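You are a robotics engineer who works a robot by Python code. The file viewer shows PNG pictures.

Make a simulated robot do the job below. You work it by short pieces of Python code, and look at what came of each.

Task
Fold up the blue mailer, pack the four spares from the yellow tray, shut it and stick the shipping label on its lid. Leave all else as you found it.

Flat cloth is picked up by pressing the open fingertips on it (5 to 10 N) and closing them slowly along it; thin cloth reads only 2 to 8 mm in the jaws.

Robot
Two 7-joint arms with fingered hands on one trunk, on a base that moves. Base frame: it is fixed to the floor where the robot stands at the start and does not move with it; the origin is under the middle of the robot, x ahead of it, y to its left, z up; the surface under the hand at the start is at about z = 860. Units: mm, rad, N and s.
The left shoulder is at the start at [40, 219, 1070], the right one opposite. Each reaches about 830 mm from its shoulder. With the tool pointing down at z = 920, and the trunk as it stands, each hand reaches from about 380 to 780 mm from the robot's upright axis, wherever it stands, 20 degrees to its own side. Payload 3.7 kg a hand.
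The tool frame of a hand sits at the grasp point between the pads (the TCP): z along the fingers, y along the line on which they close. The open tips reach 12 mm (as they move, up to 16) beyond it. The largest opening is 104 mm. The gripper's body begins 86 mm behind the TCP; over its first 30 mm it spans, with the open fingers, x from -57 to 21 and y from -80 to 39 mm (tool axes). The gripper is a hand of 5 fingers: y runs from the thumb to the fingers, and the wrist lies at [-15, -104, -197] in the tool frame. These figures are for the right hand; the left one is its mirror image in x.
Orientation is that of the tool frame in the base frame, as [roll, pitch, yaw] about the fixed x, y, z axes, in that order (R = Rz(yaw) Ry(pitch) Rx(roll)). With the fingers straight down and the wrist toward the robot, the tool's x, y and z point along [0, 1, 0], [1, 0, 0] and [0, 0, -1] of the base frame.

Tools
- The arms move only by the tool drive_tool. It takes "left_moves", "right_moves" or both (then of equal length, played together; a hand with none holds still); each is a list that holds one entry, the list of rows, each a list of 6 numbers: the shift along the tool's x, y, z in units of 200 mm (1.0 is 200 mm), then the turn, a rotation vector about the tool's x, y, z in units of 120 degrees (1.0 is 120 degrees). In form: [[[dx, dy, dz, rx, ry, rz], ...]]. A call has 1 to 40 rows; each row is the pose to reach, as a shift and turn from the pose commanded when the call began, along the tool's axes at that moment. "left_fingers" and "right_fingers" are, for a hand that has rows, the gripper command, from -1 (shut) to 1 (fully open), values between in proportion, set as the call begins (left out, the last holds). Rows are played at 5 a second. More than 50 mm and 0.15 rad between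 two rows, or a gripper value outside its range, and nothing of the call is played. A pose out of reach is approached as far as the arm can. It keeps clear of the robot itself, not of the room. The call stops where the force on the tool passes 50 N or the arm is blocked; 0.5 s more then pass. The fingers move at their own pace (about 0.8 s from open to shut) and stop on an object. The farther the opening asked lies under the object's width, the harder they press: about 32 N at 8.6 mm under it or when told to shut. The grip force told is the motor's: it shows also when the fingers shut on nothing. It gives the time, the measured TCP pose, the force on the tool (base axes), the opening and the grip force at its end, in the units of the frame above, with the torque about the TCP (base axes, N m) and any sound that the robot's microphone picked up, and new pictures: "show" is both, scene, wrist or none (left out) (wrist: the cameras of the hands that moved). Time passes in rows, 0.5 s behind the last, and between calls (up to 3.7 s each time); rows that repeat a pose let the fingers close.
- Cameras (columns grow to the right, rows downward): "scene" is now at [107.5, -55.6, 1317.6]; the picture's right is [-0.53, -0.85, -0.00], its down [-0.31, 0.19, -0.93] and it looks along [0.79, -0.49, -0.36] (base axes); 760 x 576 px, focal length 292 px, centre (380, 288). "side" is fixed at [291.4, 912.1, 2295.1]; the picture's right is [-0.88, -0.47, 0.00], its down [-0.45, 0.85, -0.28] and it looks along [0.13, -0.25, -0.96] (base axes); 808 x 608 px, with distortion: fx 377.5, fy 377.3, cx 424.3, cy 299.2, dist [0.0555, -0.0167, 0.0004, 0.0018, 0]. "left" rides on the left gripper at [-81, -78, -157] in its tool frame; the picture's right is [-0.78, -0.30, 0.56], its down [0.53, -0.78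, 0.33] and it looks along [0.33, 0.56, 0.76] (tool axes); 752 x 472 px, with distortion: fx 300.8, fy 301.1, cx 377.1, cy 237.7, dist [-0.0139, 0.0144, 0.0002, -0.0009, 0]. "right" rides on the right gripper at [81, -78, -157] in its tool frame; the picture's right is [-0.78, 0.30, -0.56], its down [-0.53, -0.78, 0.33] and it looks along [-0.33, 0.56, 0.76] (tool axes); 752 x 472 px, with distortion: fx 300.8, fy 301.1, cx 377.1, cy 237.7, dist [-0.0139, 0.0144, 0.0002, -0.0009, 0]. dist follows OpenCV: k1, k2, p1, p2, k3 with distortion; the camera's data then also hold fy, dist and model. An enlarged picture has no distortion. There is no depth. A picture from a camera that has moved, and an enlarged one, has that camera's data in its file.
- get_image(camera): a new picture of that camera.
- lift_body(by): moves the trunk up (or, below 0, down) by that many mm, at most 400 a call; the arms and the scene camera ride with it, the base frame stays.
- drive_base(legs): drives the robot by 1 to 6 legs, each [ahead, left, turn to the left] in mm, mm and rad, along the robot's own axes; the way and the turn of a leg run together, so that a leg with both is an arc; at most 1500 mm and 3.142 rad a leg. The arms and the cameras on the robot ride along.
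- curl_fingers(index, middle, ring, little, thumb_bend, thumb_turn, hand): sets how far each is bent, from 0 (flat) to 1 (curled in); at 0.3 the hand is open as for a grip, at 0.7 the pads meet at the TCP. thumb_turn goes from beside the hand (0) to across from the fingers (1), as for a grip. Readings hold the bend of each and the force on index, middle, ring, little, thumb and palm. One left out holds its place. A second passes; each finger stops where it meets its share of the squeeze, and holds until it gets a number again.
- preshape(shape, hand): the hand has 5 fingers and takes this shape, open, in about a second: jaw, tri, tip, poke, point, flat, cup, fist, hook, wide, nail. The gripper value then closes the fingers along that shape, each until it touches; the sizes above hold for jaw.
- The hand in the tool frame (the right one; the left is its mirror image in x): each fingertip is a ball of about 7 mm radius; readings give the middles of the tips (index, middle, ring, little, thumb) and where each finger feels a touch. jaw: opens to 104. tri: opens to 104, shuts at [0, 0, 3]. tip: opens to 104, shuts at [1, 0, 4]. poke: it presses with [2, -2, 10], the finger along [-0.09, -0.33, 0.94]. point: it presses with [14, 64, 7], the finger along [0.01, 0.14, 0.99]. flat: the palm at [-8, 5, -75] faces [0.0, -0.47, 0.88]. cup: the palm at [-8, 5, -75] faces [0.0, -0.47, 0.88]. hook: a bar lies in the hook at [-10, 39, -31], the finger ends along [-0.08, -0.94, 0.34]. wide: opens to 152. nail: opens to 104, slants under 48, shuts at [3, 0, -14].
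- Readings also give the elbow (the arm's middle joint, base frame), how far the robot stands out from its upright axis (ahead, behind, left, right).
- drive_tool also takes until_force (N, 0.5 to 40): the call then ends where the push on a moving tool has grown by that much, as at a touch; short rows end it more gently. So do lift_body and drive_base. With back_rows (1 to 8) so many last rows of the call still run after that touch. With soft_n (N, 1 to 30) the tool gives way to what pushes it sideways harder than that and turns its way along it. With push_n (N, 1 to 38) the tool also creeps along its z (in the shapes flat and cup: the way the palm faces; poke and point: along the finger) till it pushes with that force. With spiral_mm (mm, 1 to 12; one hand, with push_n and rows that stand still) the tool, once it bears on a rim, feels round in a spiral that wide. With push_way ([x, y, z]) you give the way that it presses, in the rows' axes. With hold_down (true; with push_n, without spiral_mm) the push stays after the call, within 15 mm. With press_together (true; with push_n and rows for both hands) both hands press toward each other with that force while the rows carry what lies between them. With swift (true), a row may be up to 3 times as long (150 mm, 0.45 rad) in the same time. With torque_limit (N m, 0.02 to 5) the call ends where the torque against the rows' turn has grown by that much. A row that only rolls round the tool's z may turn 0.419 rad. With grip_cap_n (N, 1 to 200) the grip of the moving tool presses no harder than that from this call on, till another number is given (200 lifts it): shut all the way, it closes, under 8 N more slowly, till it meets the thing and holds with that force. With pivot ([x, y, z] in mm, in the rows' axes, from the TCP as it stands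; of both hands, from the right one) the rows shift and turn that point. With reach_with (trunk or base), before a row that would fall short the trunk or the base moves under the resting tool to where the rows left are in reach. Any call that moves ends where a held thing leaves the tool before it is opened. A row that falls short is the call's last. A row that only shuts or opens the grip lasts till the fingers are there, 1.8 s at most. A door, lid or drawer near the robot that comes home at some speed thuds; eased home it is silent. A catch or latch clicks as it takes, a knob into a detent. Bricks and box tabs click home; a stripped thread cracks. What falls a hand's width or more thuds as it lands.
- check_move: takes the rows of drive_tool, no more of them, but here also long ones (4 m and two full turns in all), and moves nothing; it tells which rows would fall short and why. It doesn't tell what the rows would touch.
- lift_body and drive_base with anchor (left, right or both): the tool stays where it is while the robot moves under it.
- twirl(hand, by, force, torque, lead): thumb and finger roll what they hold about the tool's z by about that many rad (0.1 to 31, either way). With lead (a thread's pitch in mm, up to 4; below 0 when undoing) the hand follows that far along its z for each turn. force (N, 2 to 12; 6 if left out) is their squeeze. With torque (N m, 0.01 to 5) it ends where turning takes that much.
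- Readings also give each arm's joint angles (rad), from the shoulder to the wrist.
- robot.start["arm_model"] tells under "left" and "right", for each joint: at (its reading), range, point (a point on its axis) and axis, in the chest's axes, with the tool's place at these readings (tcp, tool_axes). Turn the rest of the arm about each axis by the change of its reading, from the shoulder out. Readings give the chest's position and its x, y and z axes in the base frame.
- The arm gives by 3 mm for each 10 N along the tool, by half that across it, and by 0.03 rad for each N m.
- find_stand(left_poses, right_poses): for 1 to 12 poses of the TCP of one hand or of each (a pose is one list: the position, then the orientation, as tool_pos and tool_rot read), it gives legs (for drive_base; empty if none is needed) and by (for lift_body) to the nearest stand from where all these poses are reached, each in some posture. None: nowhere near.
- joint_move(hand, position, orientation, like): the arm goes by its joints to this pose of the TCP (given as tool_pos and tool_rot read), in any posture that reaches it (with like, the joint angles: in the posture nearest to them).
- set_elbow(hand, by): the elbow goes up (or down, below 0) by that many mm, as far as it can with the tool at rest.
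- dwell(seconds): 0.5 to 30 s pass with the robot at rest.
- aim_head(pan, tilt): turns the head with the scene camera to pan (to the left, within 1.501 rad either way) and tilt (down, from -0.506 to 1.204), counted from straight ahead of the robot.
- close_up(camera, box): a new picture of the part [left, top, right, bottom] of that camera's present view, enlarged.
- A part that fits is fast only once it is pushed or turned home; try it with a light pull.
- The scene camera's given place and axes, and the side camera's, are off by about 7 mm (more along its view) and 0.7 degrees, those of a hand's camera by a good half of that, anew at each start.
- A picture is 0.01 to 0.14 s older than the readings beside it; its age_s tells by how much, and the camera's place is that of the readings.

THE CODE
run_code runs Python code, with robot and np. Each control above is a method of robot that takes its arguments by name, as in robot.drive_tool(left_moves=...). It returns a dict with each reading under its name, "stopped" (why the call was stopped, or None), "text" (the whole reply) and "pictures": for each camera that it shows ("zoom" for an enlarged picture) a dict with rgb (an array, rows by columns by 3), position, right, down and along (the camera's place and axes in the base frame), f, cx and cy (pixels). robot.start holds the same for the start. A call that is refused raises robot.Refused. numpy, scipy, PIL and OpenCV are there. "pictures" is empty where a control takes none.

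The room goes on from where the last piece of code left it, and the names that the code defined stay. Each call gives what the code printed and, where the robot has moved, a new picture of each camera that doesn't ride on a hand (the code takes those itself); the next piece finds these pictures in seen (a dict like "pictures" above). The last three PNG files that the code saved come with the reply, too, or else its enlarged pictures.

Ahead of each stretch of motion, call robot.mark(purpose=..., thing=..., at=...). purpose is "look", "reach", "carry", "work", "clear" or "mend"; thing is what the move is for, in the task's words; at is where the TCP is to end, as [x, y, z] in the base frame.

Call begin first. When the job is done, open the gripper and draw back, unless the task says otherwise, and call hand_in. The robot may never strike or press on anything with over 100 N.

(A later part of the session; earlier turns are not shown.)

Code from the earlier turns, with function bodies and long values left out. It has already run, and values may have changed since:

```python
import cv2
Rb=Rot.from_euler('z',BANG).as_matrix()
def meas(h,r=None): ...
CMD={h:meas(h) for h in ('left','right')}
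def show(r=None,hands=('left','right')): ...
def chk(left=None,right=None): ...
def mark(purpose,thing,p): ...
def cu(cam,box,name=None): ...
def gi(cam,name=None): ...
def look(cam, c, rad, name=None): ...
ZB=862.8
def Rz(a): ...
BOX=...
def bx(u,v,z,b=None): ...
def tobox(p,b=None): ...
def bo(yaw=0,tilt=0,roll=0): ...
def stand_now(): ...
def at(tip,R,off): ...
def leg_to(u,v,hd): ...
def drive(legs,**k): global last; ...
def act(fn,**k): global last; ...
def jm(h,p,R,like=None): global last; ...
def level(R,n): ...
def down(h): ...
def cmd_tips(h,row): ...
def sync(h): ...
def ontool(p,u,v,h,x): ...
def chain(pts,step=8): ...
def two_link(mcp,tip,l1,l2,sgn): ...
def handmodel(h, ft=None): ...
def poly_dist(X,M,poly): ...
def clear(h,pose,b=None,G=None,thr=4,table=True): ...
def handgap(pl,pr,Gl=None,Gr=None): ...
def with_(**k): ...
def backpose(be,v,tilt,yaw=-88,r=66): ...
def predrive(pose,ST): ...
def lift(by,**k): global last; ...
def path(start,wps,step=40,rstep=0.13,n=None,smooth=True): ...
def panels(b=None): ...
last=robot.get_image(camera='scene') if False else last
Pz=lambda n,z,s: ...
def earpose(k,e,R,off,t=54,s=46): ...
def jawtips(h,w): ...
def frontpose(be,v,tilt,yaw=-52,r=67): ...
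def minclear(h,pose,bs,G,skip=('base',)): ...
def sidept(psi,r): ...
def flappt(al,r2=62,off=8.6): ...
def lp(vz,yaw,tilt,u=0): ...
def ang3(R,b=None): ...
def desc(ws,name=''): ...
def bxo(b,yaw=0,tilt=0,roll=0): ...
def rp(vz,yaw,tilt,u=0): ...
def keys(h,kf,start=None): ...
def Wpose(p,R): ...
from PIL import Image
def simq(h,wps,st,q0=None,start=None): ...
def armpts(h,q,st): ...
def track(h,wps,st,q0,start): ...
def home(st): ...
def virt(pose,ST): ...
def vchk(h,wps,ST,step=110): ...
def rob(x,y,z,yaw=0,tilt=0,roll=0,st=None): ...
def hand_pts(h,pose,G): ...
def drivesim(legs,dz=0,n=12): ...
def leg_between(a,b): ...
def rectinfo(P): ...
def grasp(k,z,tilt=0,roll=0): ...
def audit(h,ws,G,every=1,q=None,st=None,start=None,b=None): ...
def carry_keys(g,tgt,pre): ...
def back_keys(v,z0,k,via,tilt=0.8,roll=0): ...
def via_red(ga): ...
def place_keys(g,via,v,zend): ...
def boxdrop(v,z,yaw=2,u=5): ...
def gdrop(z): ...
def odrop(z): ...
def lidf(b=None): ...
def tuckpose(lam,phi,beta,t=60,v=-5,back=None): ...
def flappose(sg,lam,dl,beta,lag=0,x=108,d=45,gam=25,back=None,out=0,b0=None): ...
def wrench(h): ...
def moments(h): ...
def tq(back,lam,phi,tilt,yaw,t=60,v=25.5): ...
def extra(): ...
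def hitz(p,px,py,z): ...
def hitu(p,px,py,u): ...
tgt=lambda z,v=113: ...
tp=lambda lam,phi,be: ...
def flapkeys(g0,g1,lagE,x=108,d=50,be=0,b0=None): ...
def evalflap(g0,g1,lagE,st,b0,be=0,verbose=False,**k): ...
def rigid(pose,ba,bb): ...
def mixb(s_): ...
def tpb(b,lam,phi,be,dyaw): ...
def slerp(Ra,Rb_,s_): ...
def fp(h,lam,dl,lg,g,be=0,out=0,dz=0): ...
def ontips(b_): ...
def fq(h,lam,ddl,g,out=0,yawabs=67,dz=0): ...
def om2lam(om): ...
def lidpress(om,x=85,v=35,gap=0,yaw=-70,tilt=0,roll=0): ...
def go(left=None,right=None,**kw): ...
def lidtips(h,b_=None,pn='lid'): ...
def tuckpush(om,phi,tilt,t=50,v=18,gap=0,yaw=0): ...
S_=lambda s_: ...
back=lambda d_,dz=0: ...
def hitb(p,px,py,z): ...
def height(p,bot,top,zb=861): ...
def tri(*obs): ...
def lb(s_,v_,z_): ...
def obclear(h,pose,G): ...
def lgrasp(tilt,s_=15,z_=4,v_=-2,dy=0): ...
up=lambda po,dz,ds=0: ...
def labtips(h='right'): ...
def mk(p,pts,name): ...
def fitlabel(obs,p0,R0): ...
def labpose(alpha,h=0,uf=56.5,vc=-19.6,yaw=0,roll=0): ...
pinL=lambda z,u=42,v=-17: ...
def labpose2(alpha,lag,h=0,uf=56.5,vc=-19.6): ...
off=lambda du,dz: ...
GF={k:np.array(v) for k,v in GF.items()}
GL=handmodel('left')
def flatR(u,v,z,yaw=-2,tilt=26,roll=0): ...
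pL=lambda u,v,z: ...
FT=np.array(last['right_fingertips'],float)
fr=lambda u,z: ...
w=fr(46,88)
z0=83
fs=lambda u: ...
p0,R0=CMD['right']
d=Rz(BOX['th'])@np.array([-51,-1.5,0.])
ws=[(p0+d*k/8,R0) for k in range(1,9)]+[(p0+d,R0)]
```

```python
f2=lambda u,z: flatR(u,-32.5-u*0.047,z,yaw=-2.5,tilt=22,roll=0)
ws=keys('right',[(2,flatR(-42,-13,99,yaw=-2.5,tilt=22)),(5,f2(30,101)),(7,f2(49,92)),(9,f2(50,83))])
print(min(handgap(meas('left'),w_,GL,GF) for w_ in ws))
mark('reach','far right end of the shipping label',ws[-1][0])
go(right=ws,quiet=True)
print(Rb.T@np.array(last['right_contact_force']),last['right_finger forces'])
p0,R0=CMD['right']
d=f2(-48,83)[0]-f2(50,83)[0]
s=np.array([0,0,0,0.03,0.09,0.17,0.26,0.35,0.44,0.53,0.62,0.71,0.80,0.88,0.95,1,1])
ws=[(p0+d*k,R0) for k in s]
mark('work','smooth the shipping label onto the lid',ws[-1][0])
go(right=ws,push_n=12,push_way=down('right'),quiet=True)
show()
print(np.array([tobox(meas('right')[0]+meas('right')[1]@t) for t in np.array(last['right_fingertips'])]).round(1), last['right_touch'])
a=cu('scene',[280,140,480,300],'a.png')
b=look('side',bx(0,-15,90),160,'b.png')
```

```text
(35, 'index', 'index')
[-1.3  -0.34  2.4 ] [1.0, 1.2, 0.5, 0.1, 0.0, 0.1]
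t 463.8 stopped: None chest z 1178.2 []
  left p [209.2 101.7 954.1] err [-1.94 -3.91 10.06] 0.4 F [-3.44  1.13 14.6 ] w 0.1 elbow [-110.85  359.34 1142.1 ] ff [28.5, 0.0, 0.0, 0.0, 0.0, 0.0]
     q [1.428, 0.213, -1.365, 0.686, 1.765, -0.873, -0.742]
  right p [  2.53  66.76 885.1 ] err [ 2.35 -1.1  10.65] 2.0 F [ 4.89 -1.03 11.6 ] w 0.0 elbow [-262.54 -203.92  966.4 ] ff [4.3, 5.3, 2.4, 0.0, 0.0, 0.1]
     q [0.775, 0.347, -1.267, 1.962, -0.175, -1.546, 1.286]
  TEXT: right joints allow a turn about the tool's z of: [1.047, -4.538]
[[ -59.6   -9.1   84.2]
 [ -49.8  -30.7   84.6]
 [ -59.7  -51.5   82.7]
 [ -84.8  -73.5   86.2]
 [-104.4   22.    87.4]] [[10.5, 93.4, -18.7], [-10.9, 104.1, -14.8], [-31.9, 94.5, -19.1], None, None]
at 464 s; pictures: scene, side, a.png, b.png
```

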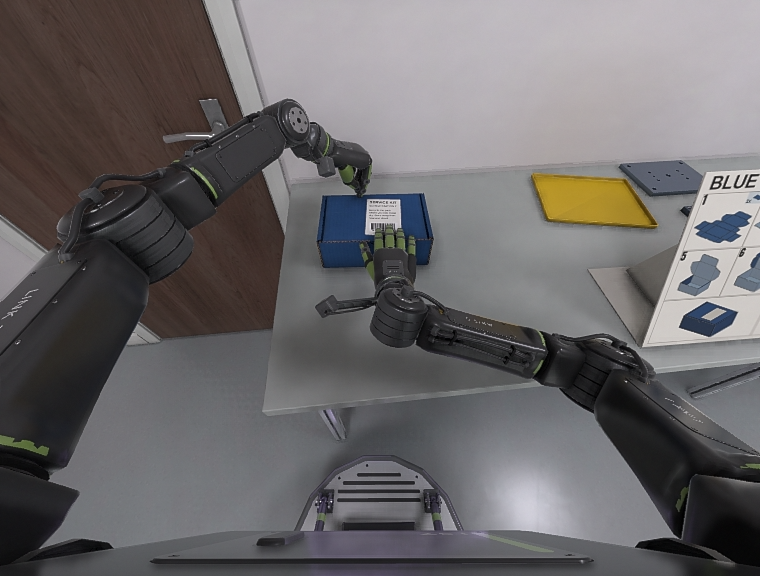

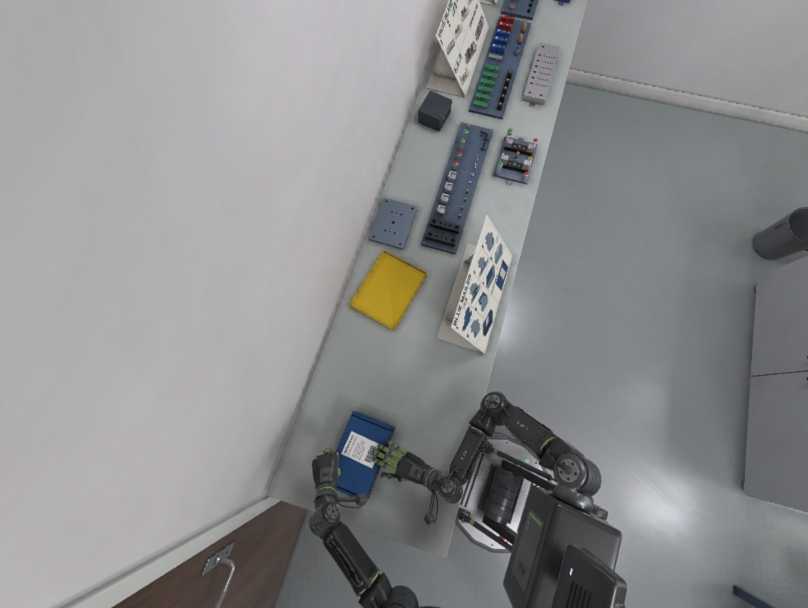

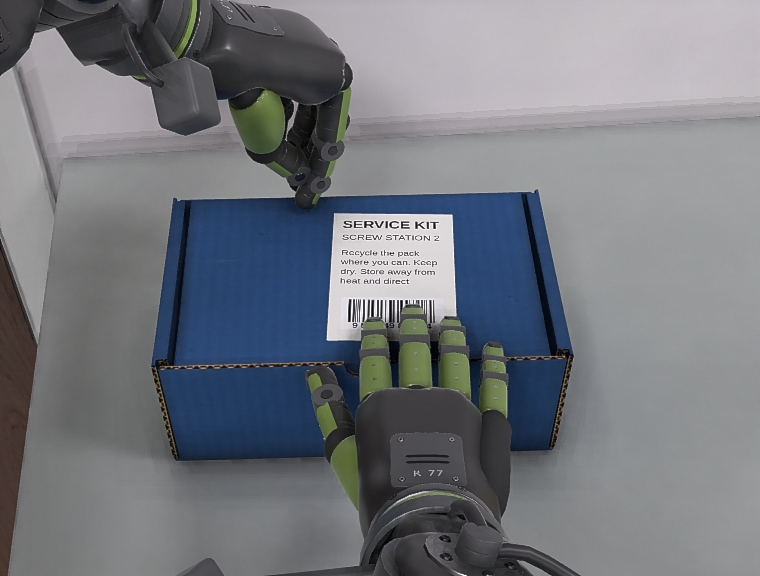

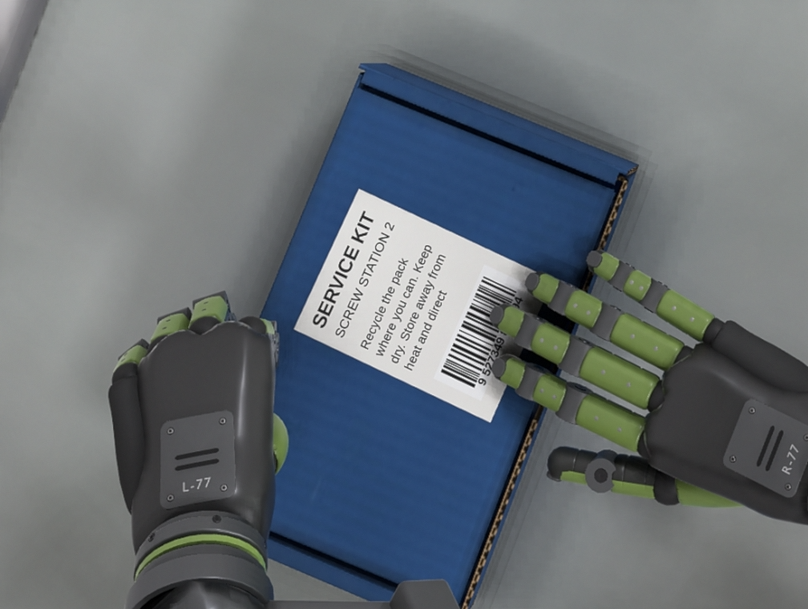

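```python
pl,Rl=meas('left'); pr,Rr=meas('right')
Rl=CMD['left'][1]; Rr=CMD['right'][1]
l1=[(pl+np.array([0,0,4.]),Rl),(pl+np.array([-2,2,24.]),Rl),(pl+np.array([-8,8,48.]),Rl)]
r1=[(pr+np.array([0,0,4.]),Rr),(pr+np.array([0,-2,24.]),Rr),(pr+np.array([-2,-8,48.]),Rr)]
l2=keys('left',[(3,(pl+np.array([-40,45,105.]),bo(-58,10,4))),(7,(pl+np.array([-110,130,150.]),bo(-50,15,0)))],start=l1[-1])
r2=keys('right',[(3,(pr+np.array([0,-45,110.]),bo(2,24,0))),(7,(pr+np.array([0,-130,175.]),bo(12,28,0)))],start=r1[-1])
chk(l1+l2,r1+r2)
audit('right',r1+r2,GF,every=2); audit('left',l1+l2,GL,every=2)
print([handgap(a,b,GL,GF)[0] for a,b in zip(l1+l2,r1+r2)])
```

```text
every row is in reach
left fingertips at the last pose, as now bent (base frame): [[346.0, 1295.0, 1102.0], [362.0, 1304.0, 1102.0], [373.0, 1315.0, 1104.0], [382.0, 1327.0, 1117.0], [358.0, 1293.0, 1109.0]]
right fingertips at the last pose, as now bent (base frame): [[382.0, 1025.0, 1127.0], [400.0, 1008.0, 1128.0], [398.0, 985.0, 1127.0], [383.0, 955.0, 1128.0], [329.0, 1036.0, 1128.0]]
 1 [  3.  67. 889.] hand-box -8 lid arm-box 130 hand-card 413 arm-card 162  m 0.44/6 e0 elbow [-262. -201.  970.]
 3 [  1.  59. 933.] hand-box 33 lid arm-box 151 hand-card 401 arm-card 157  m 0.35/6 e0 elbow [-250. -205.  985.]
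 5 [  2.  36. 976.] hand-box 77 lid arm-box 173 hand-card 376 arm-card 142  m 0.36/6 e0 elbow [-248. -229. 1005.]
 7 [   3.    5. 1013.] hand-box 117 lid arm-box 195 hand-card 341 arm-card 129  m 0.29/4 e0 elbow [-258. -265. 1026.]
 9 [   3.  -38. 1046.] hand-box 151 r1R arm-box 217 hand-card 295 arm-card 135  m 0.25/4 e0 elbow [-289. -311. 1050.]
10 [   3.  -63. 1060.] hand-box 169 r1R arm-box 231 hand-card 267 arm-card 151  m 0.24/4 e0 elbow [-312. -336. 1064.]
 1 [209. 102. 958.] hand-box 6 lid arm-box 96 hand-card 525 arm-card 555  m 0.60/2 e0 elbow [-110.  359. 1142.]
 3 [ 201.  110. 1002.] hand-box 50 lid arm-box 140 hand-card 524 arm-card 559  m 0.67/2 e0 elbow [-109.  380. 1163.]
 5 [ 182.  132. 1043.] hand-box 91 lid arm-box 181 hand-card 537 arm-card 580  m 0.80/2 e0 elbow [-116.  421. 1179.]
 7 [ 155.  164. 1073.] hand-box 121 r1L arm-box 213 hand-card 561 arm-card 610  m 0.96/2 e0 elbow [-132.  471. 1189.]
 9 [ 120.  206. 1096.] hand-box 143 r1L arm-box 243 hand-card 598 arm-card 650  m 1.05/4 e0 elbow [-163.  528. 1193.]
10 [  99.  232. 1104.] hand-box 155 r1L arm-box 259 hand-card 621 arm-card 675  m 0.92/4 e0 elbow [-185.  557. 1192.]
[112, 111, 111, 110, 115, 125, 144, 164, 195, 235]
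at 464 s; pictures: scene, side
```

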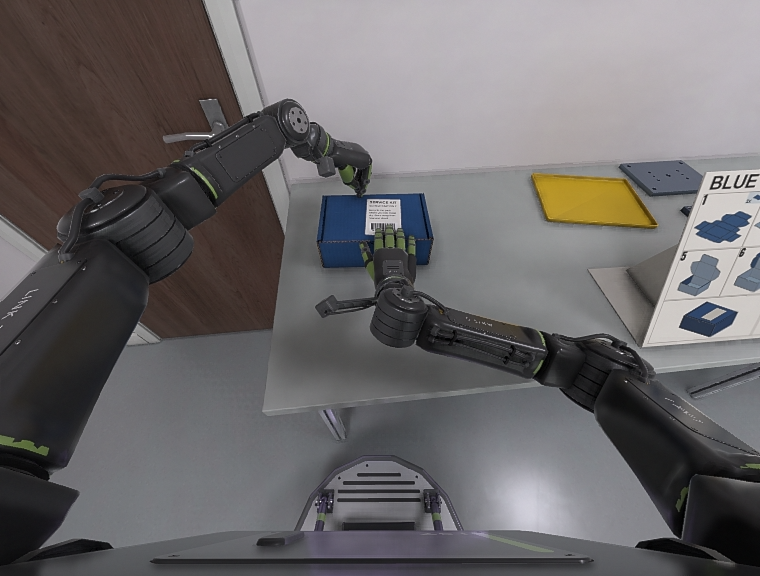

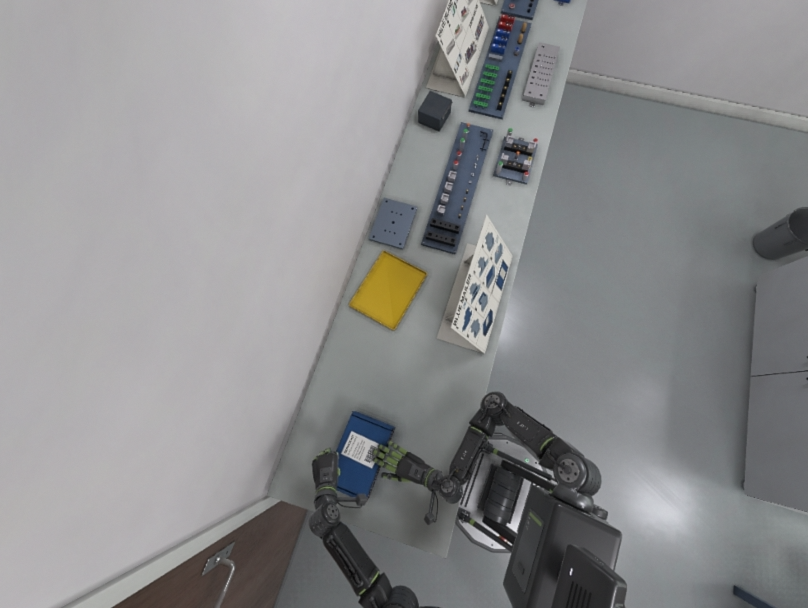

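```python
mark('clear','blue mailer',r2[-1][0])
go(left=l1,right=r1,quiet=True)
go(left=l2,right=r2,lf=1,rf=1,quiet=True)
show()
print(last['right_gripper_width'],last['right_bend'],last['left_gripper_width'])
a=cu('scene',[300,165,450,280],'a.png')
b=look('side',bx(0,0,90),150,'b.png')
p=gi('right'); Image.fromarray(p['rgb']).save('c.png')
```

```text
t 467.5 stopped: None chest z 1181.7 []
  left p [  96.48  232.71 1103.1 ] err [-2.79  1.44 -1.48] 0.3 F [-0.12 -0.08  0.2 ] w 96.8 elbow [-189.72  558.77 1190.8 ] ff [0.0, 0.1, 0.1, 0.0, 0.0, 0.1]
     q [1.599, 0.906, -1.332, 1.62, 1.712, -0.93, -0.134]
  right p [   1.62  -63.32 1061.1 ] err [-1.74 -0.25  0.78] 0.2 F [-0.56 -1.21 -0.3 ] w 0.0 elbow [-311.72 -337.16 1066.1 ] ff [0.1, 0.0, 0.0, 0.1, 0.0, 0.0]
     q [0.941, 0.848, -0.81, 2.29, 0.504, -1.309, 0.899]
  TEXT: left joints allow a turn about the tool's z of: [1.745, -3.491] | right joints allow a turn about the tool's z of: [0.873, -4.014]
0.0 [0.0, 0.0, 0.01, 0.0, 0.7, 0.0] 96.8
at 469 s; pictures: scene, side, a.png, b.png, c.png
```

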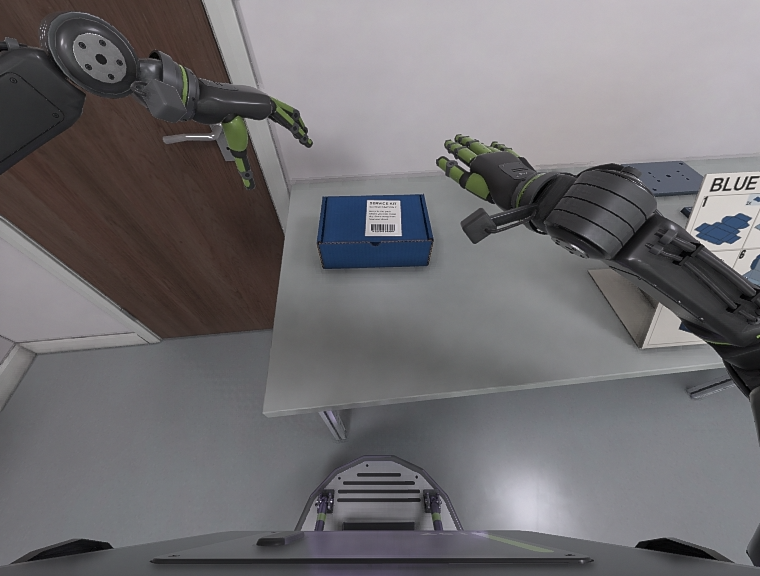

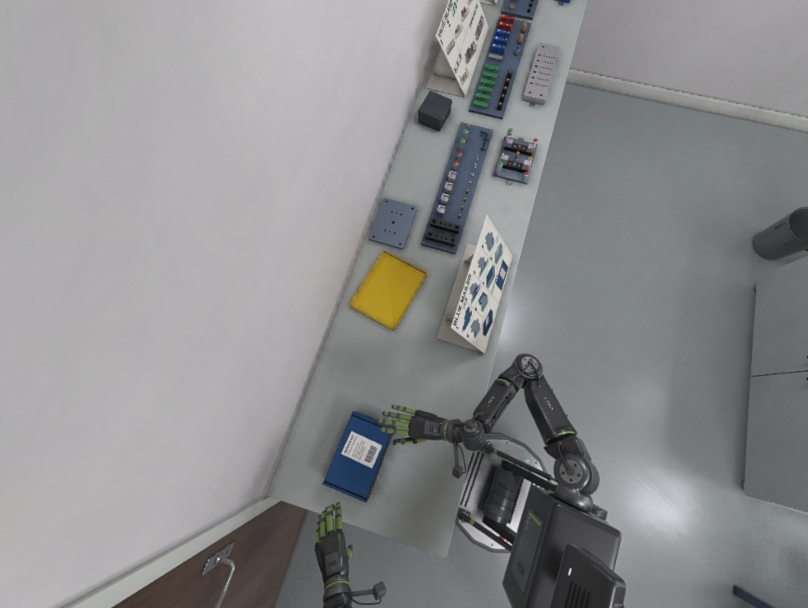

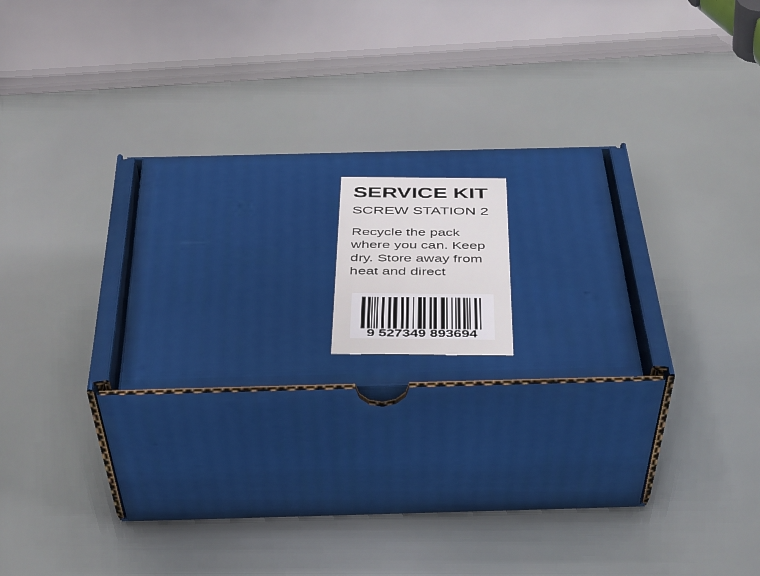

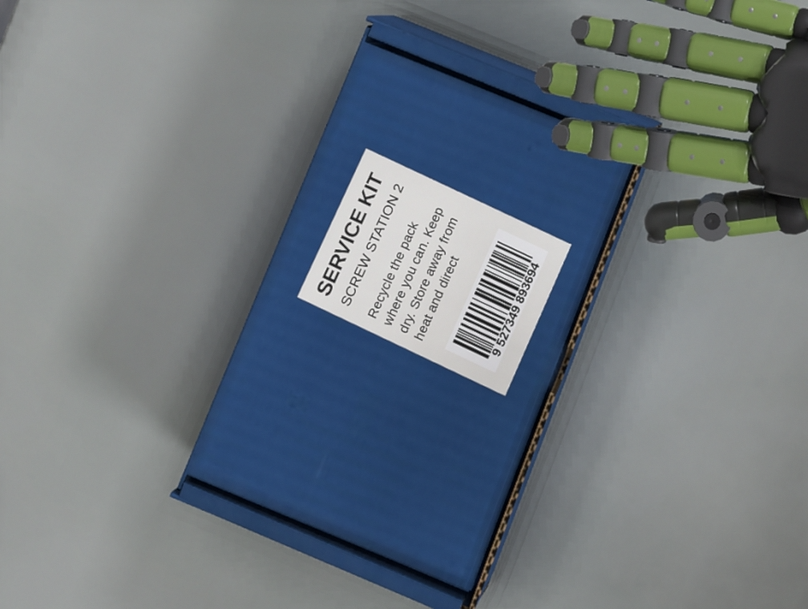

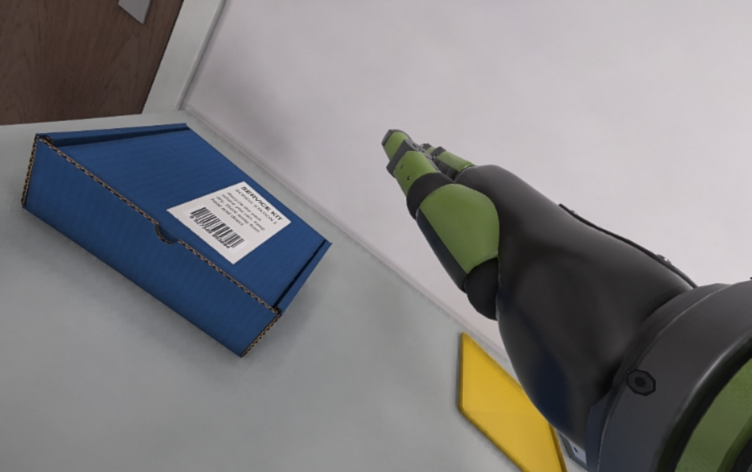

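```python
mark('clear','blue mailer',CMD['right'][0])
last=robot.preshape(shape='jaw',hand='right')
print(last['right_gripper_width'],last['left_gripper_width'],last['stopped'])
s0=robot.start['pictures']['side']['rgb']; s1=gi('side')['rgb']
Image.fromarray(np.hstack([s0[:,250:650],s1[:,250:650]])).resize((1200,912),Image.LANCZOS).save('a.png')
df=np.abs(cv2.GaussianBlur(s0,(3,3),0).astype(int)-cv2.GaussianBlur(s1,(3,3),0).astype(int)).max(2)
Image.fromarray(np.clip(df*3,0,255).astype(np.uint8)).save('b.png')
c=cu('scene',[300,165,450,280],'c.png')
print([tobox(hitz(c,x,y,ZB+81)).round(1) for x,y in((341,177),(506,178),(513,355),(331,354))])
```

```text
100.2 96.8 None
[array([ -83.6,  -64.8, -781.8]), array([ -82.9, -140.9, -781.8]), array([-200.5, -141.3, -781.8]), array([-201.3,  -66.2, -781.8])]
at 470 s; pictures: scene, side, a.png, b.png, c.png
```

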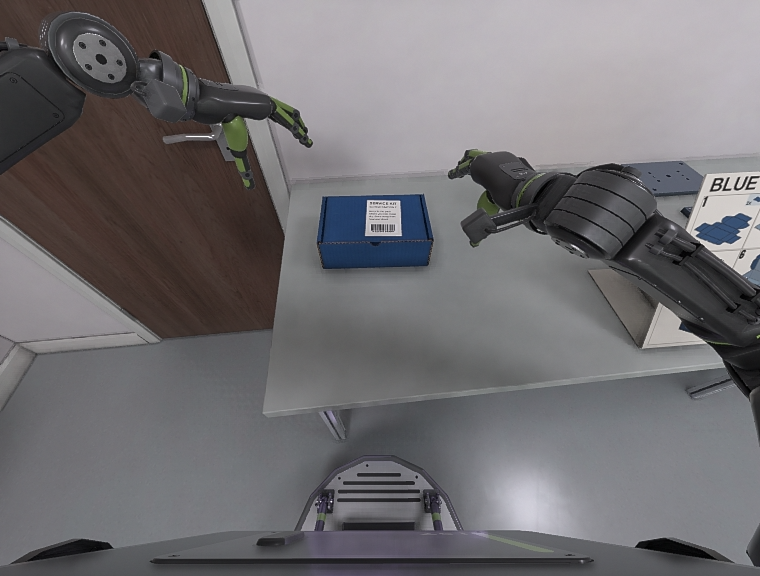

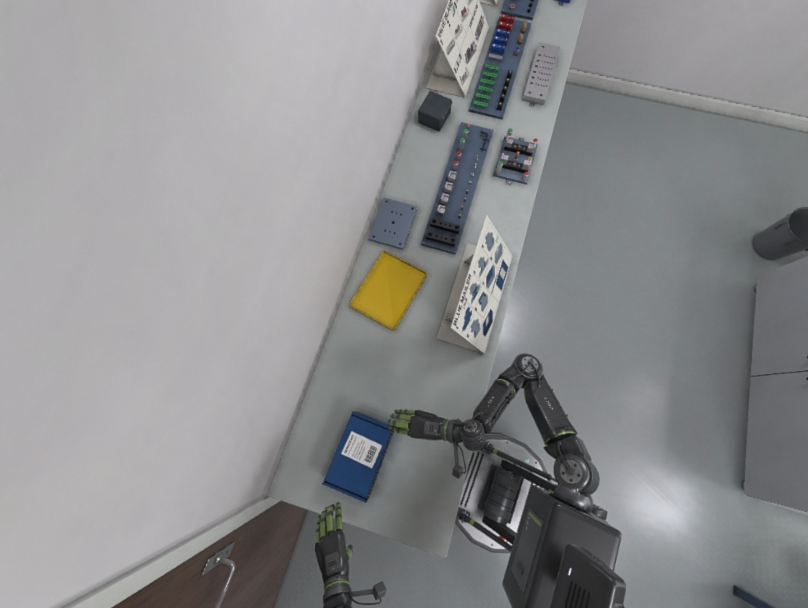

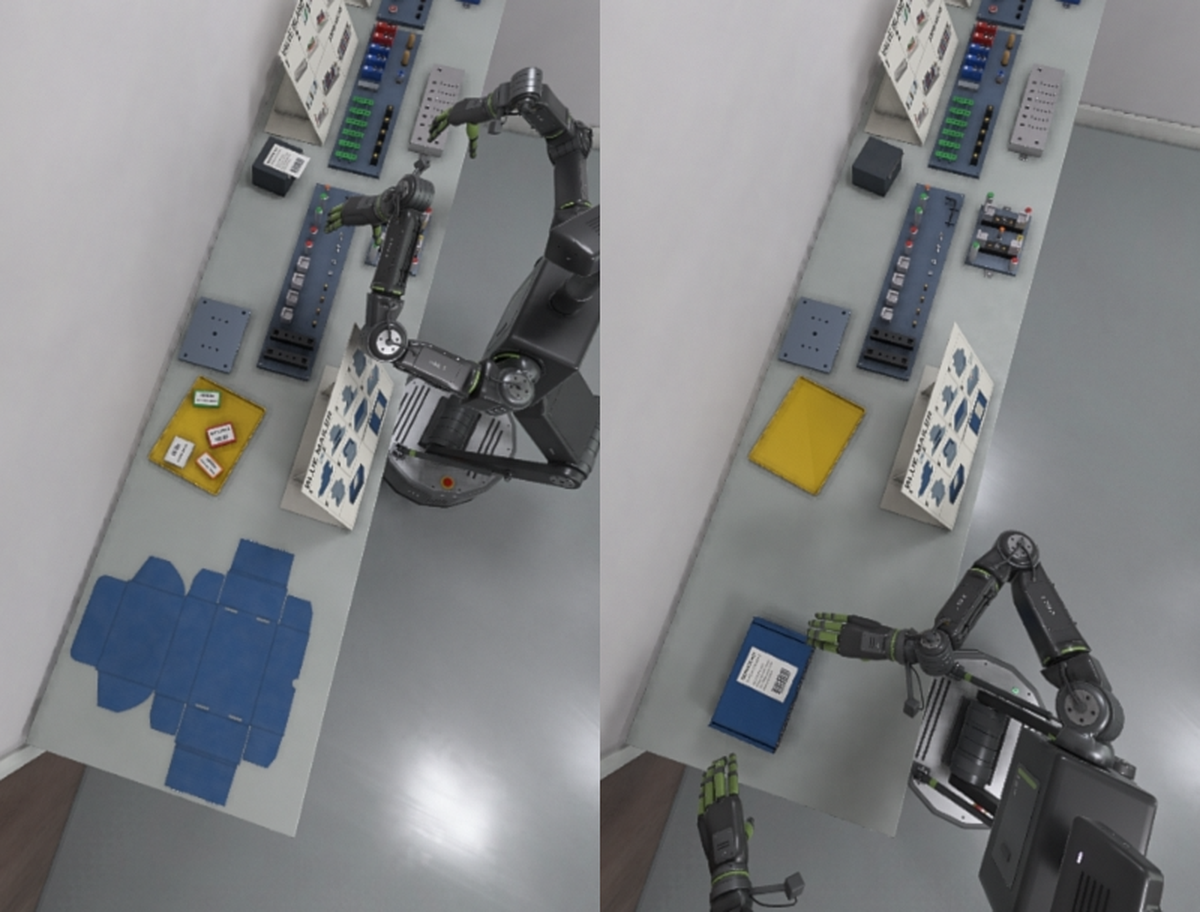

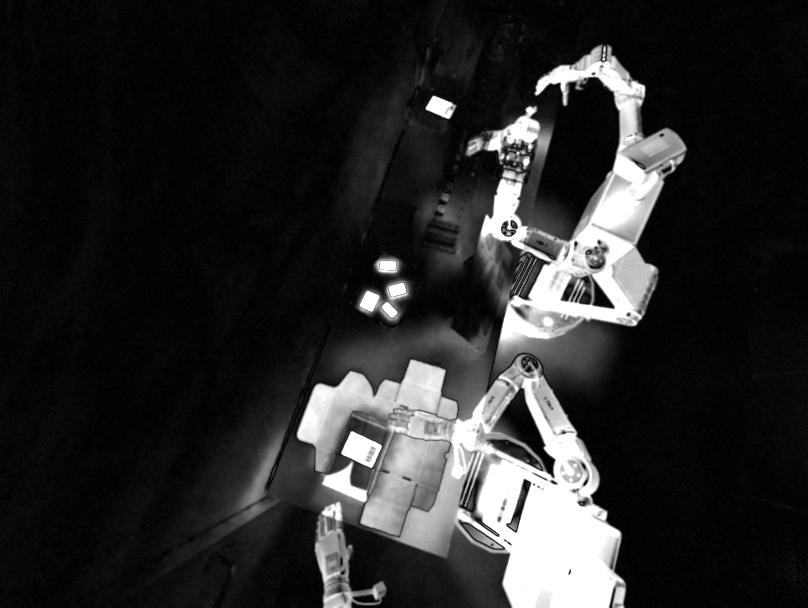

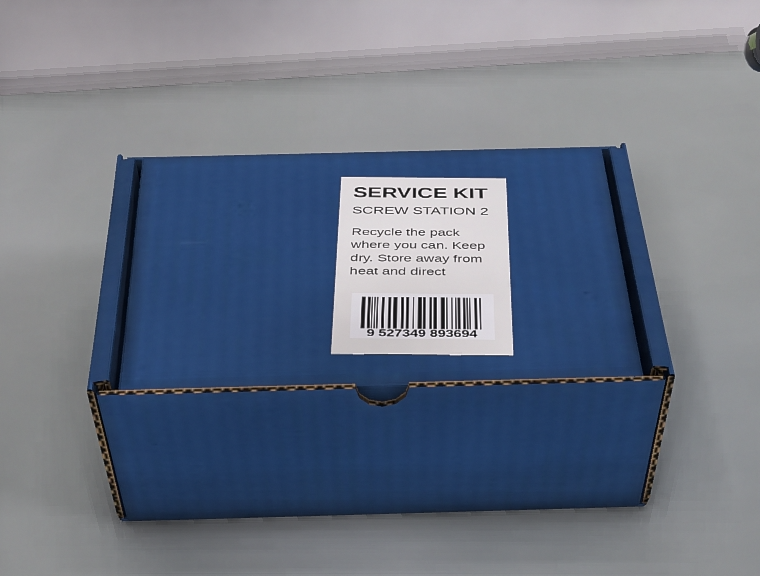

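Request:
hand_in()

```text
Handed in.
```

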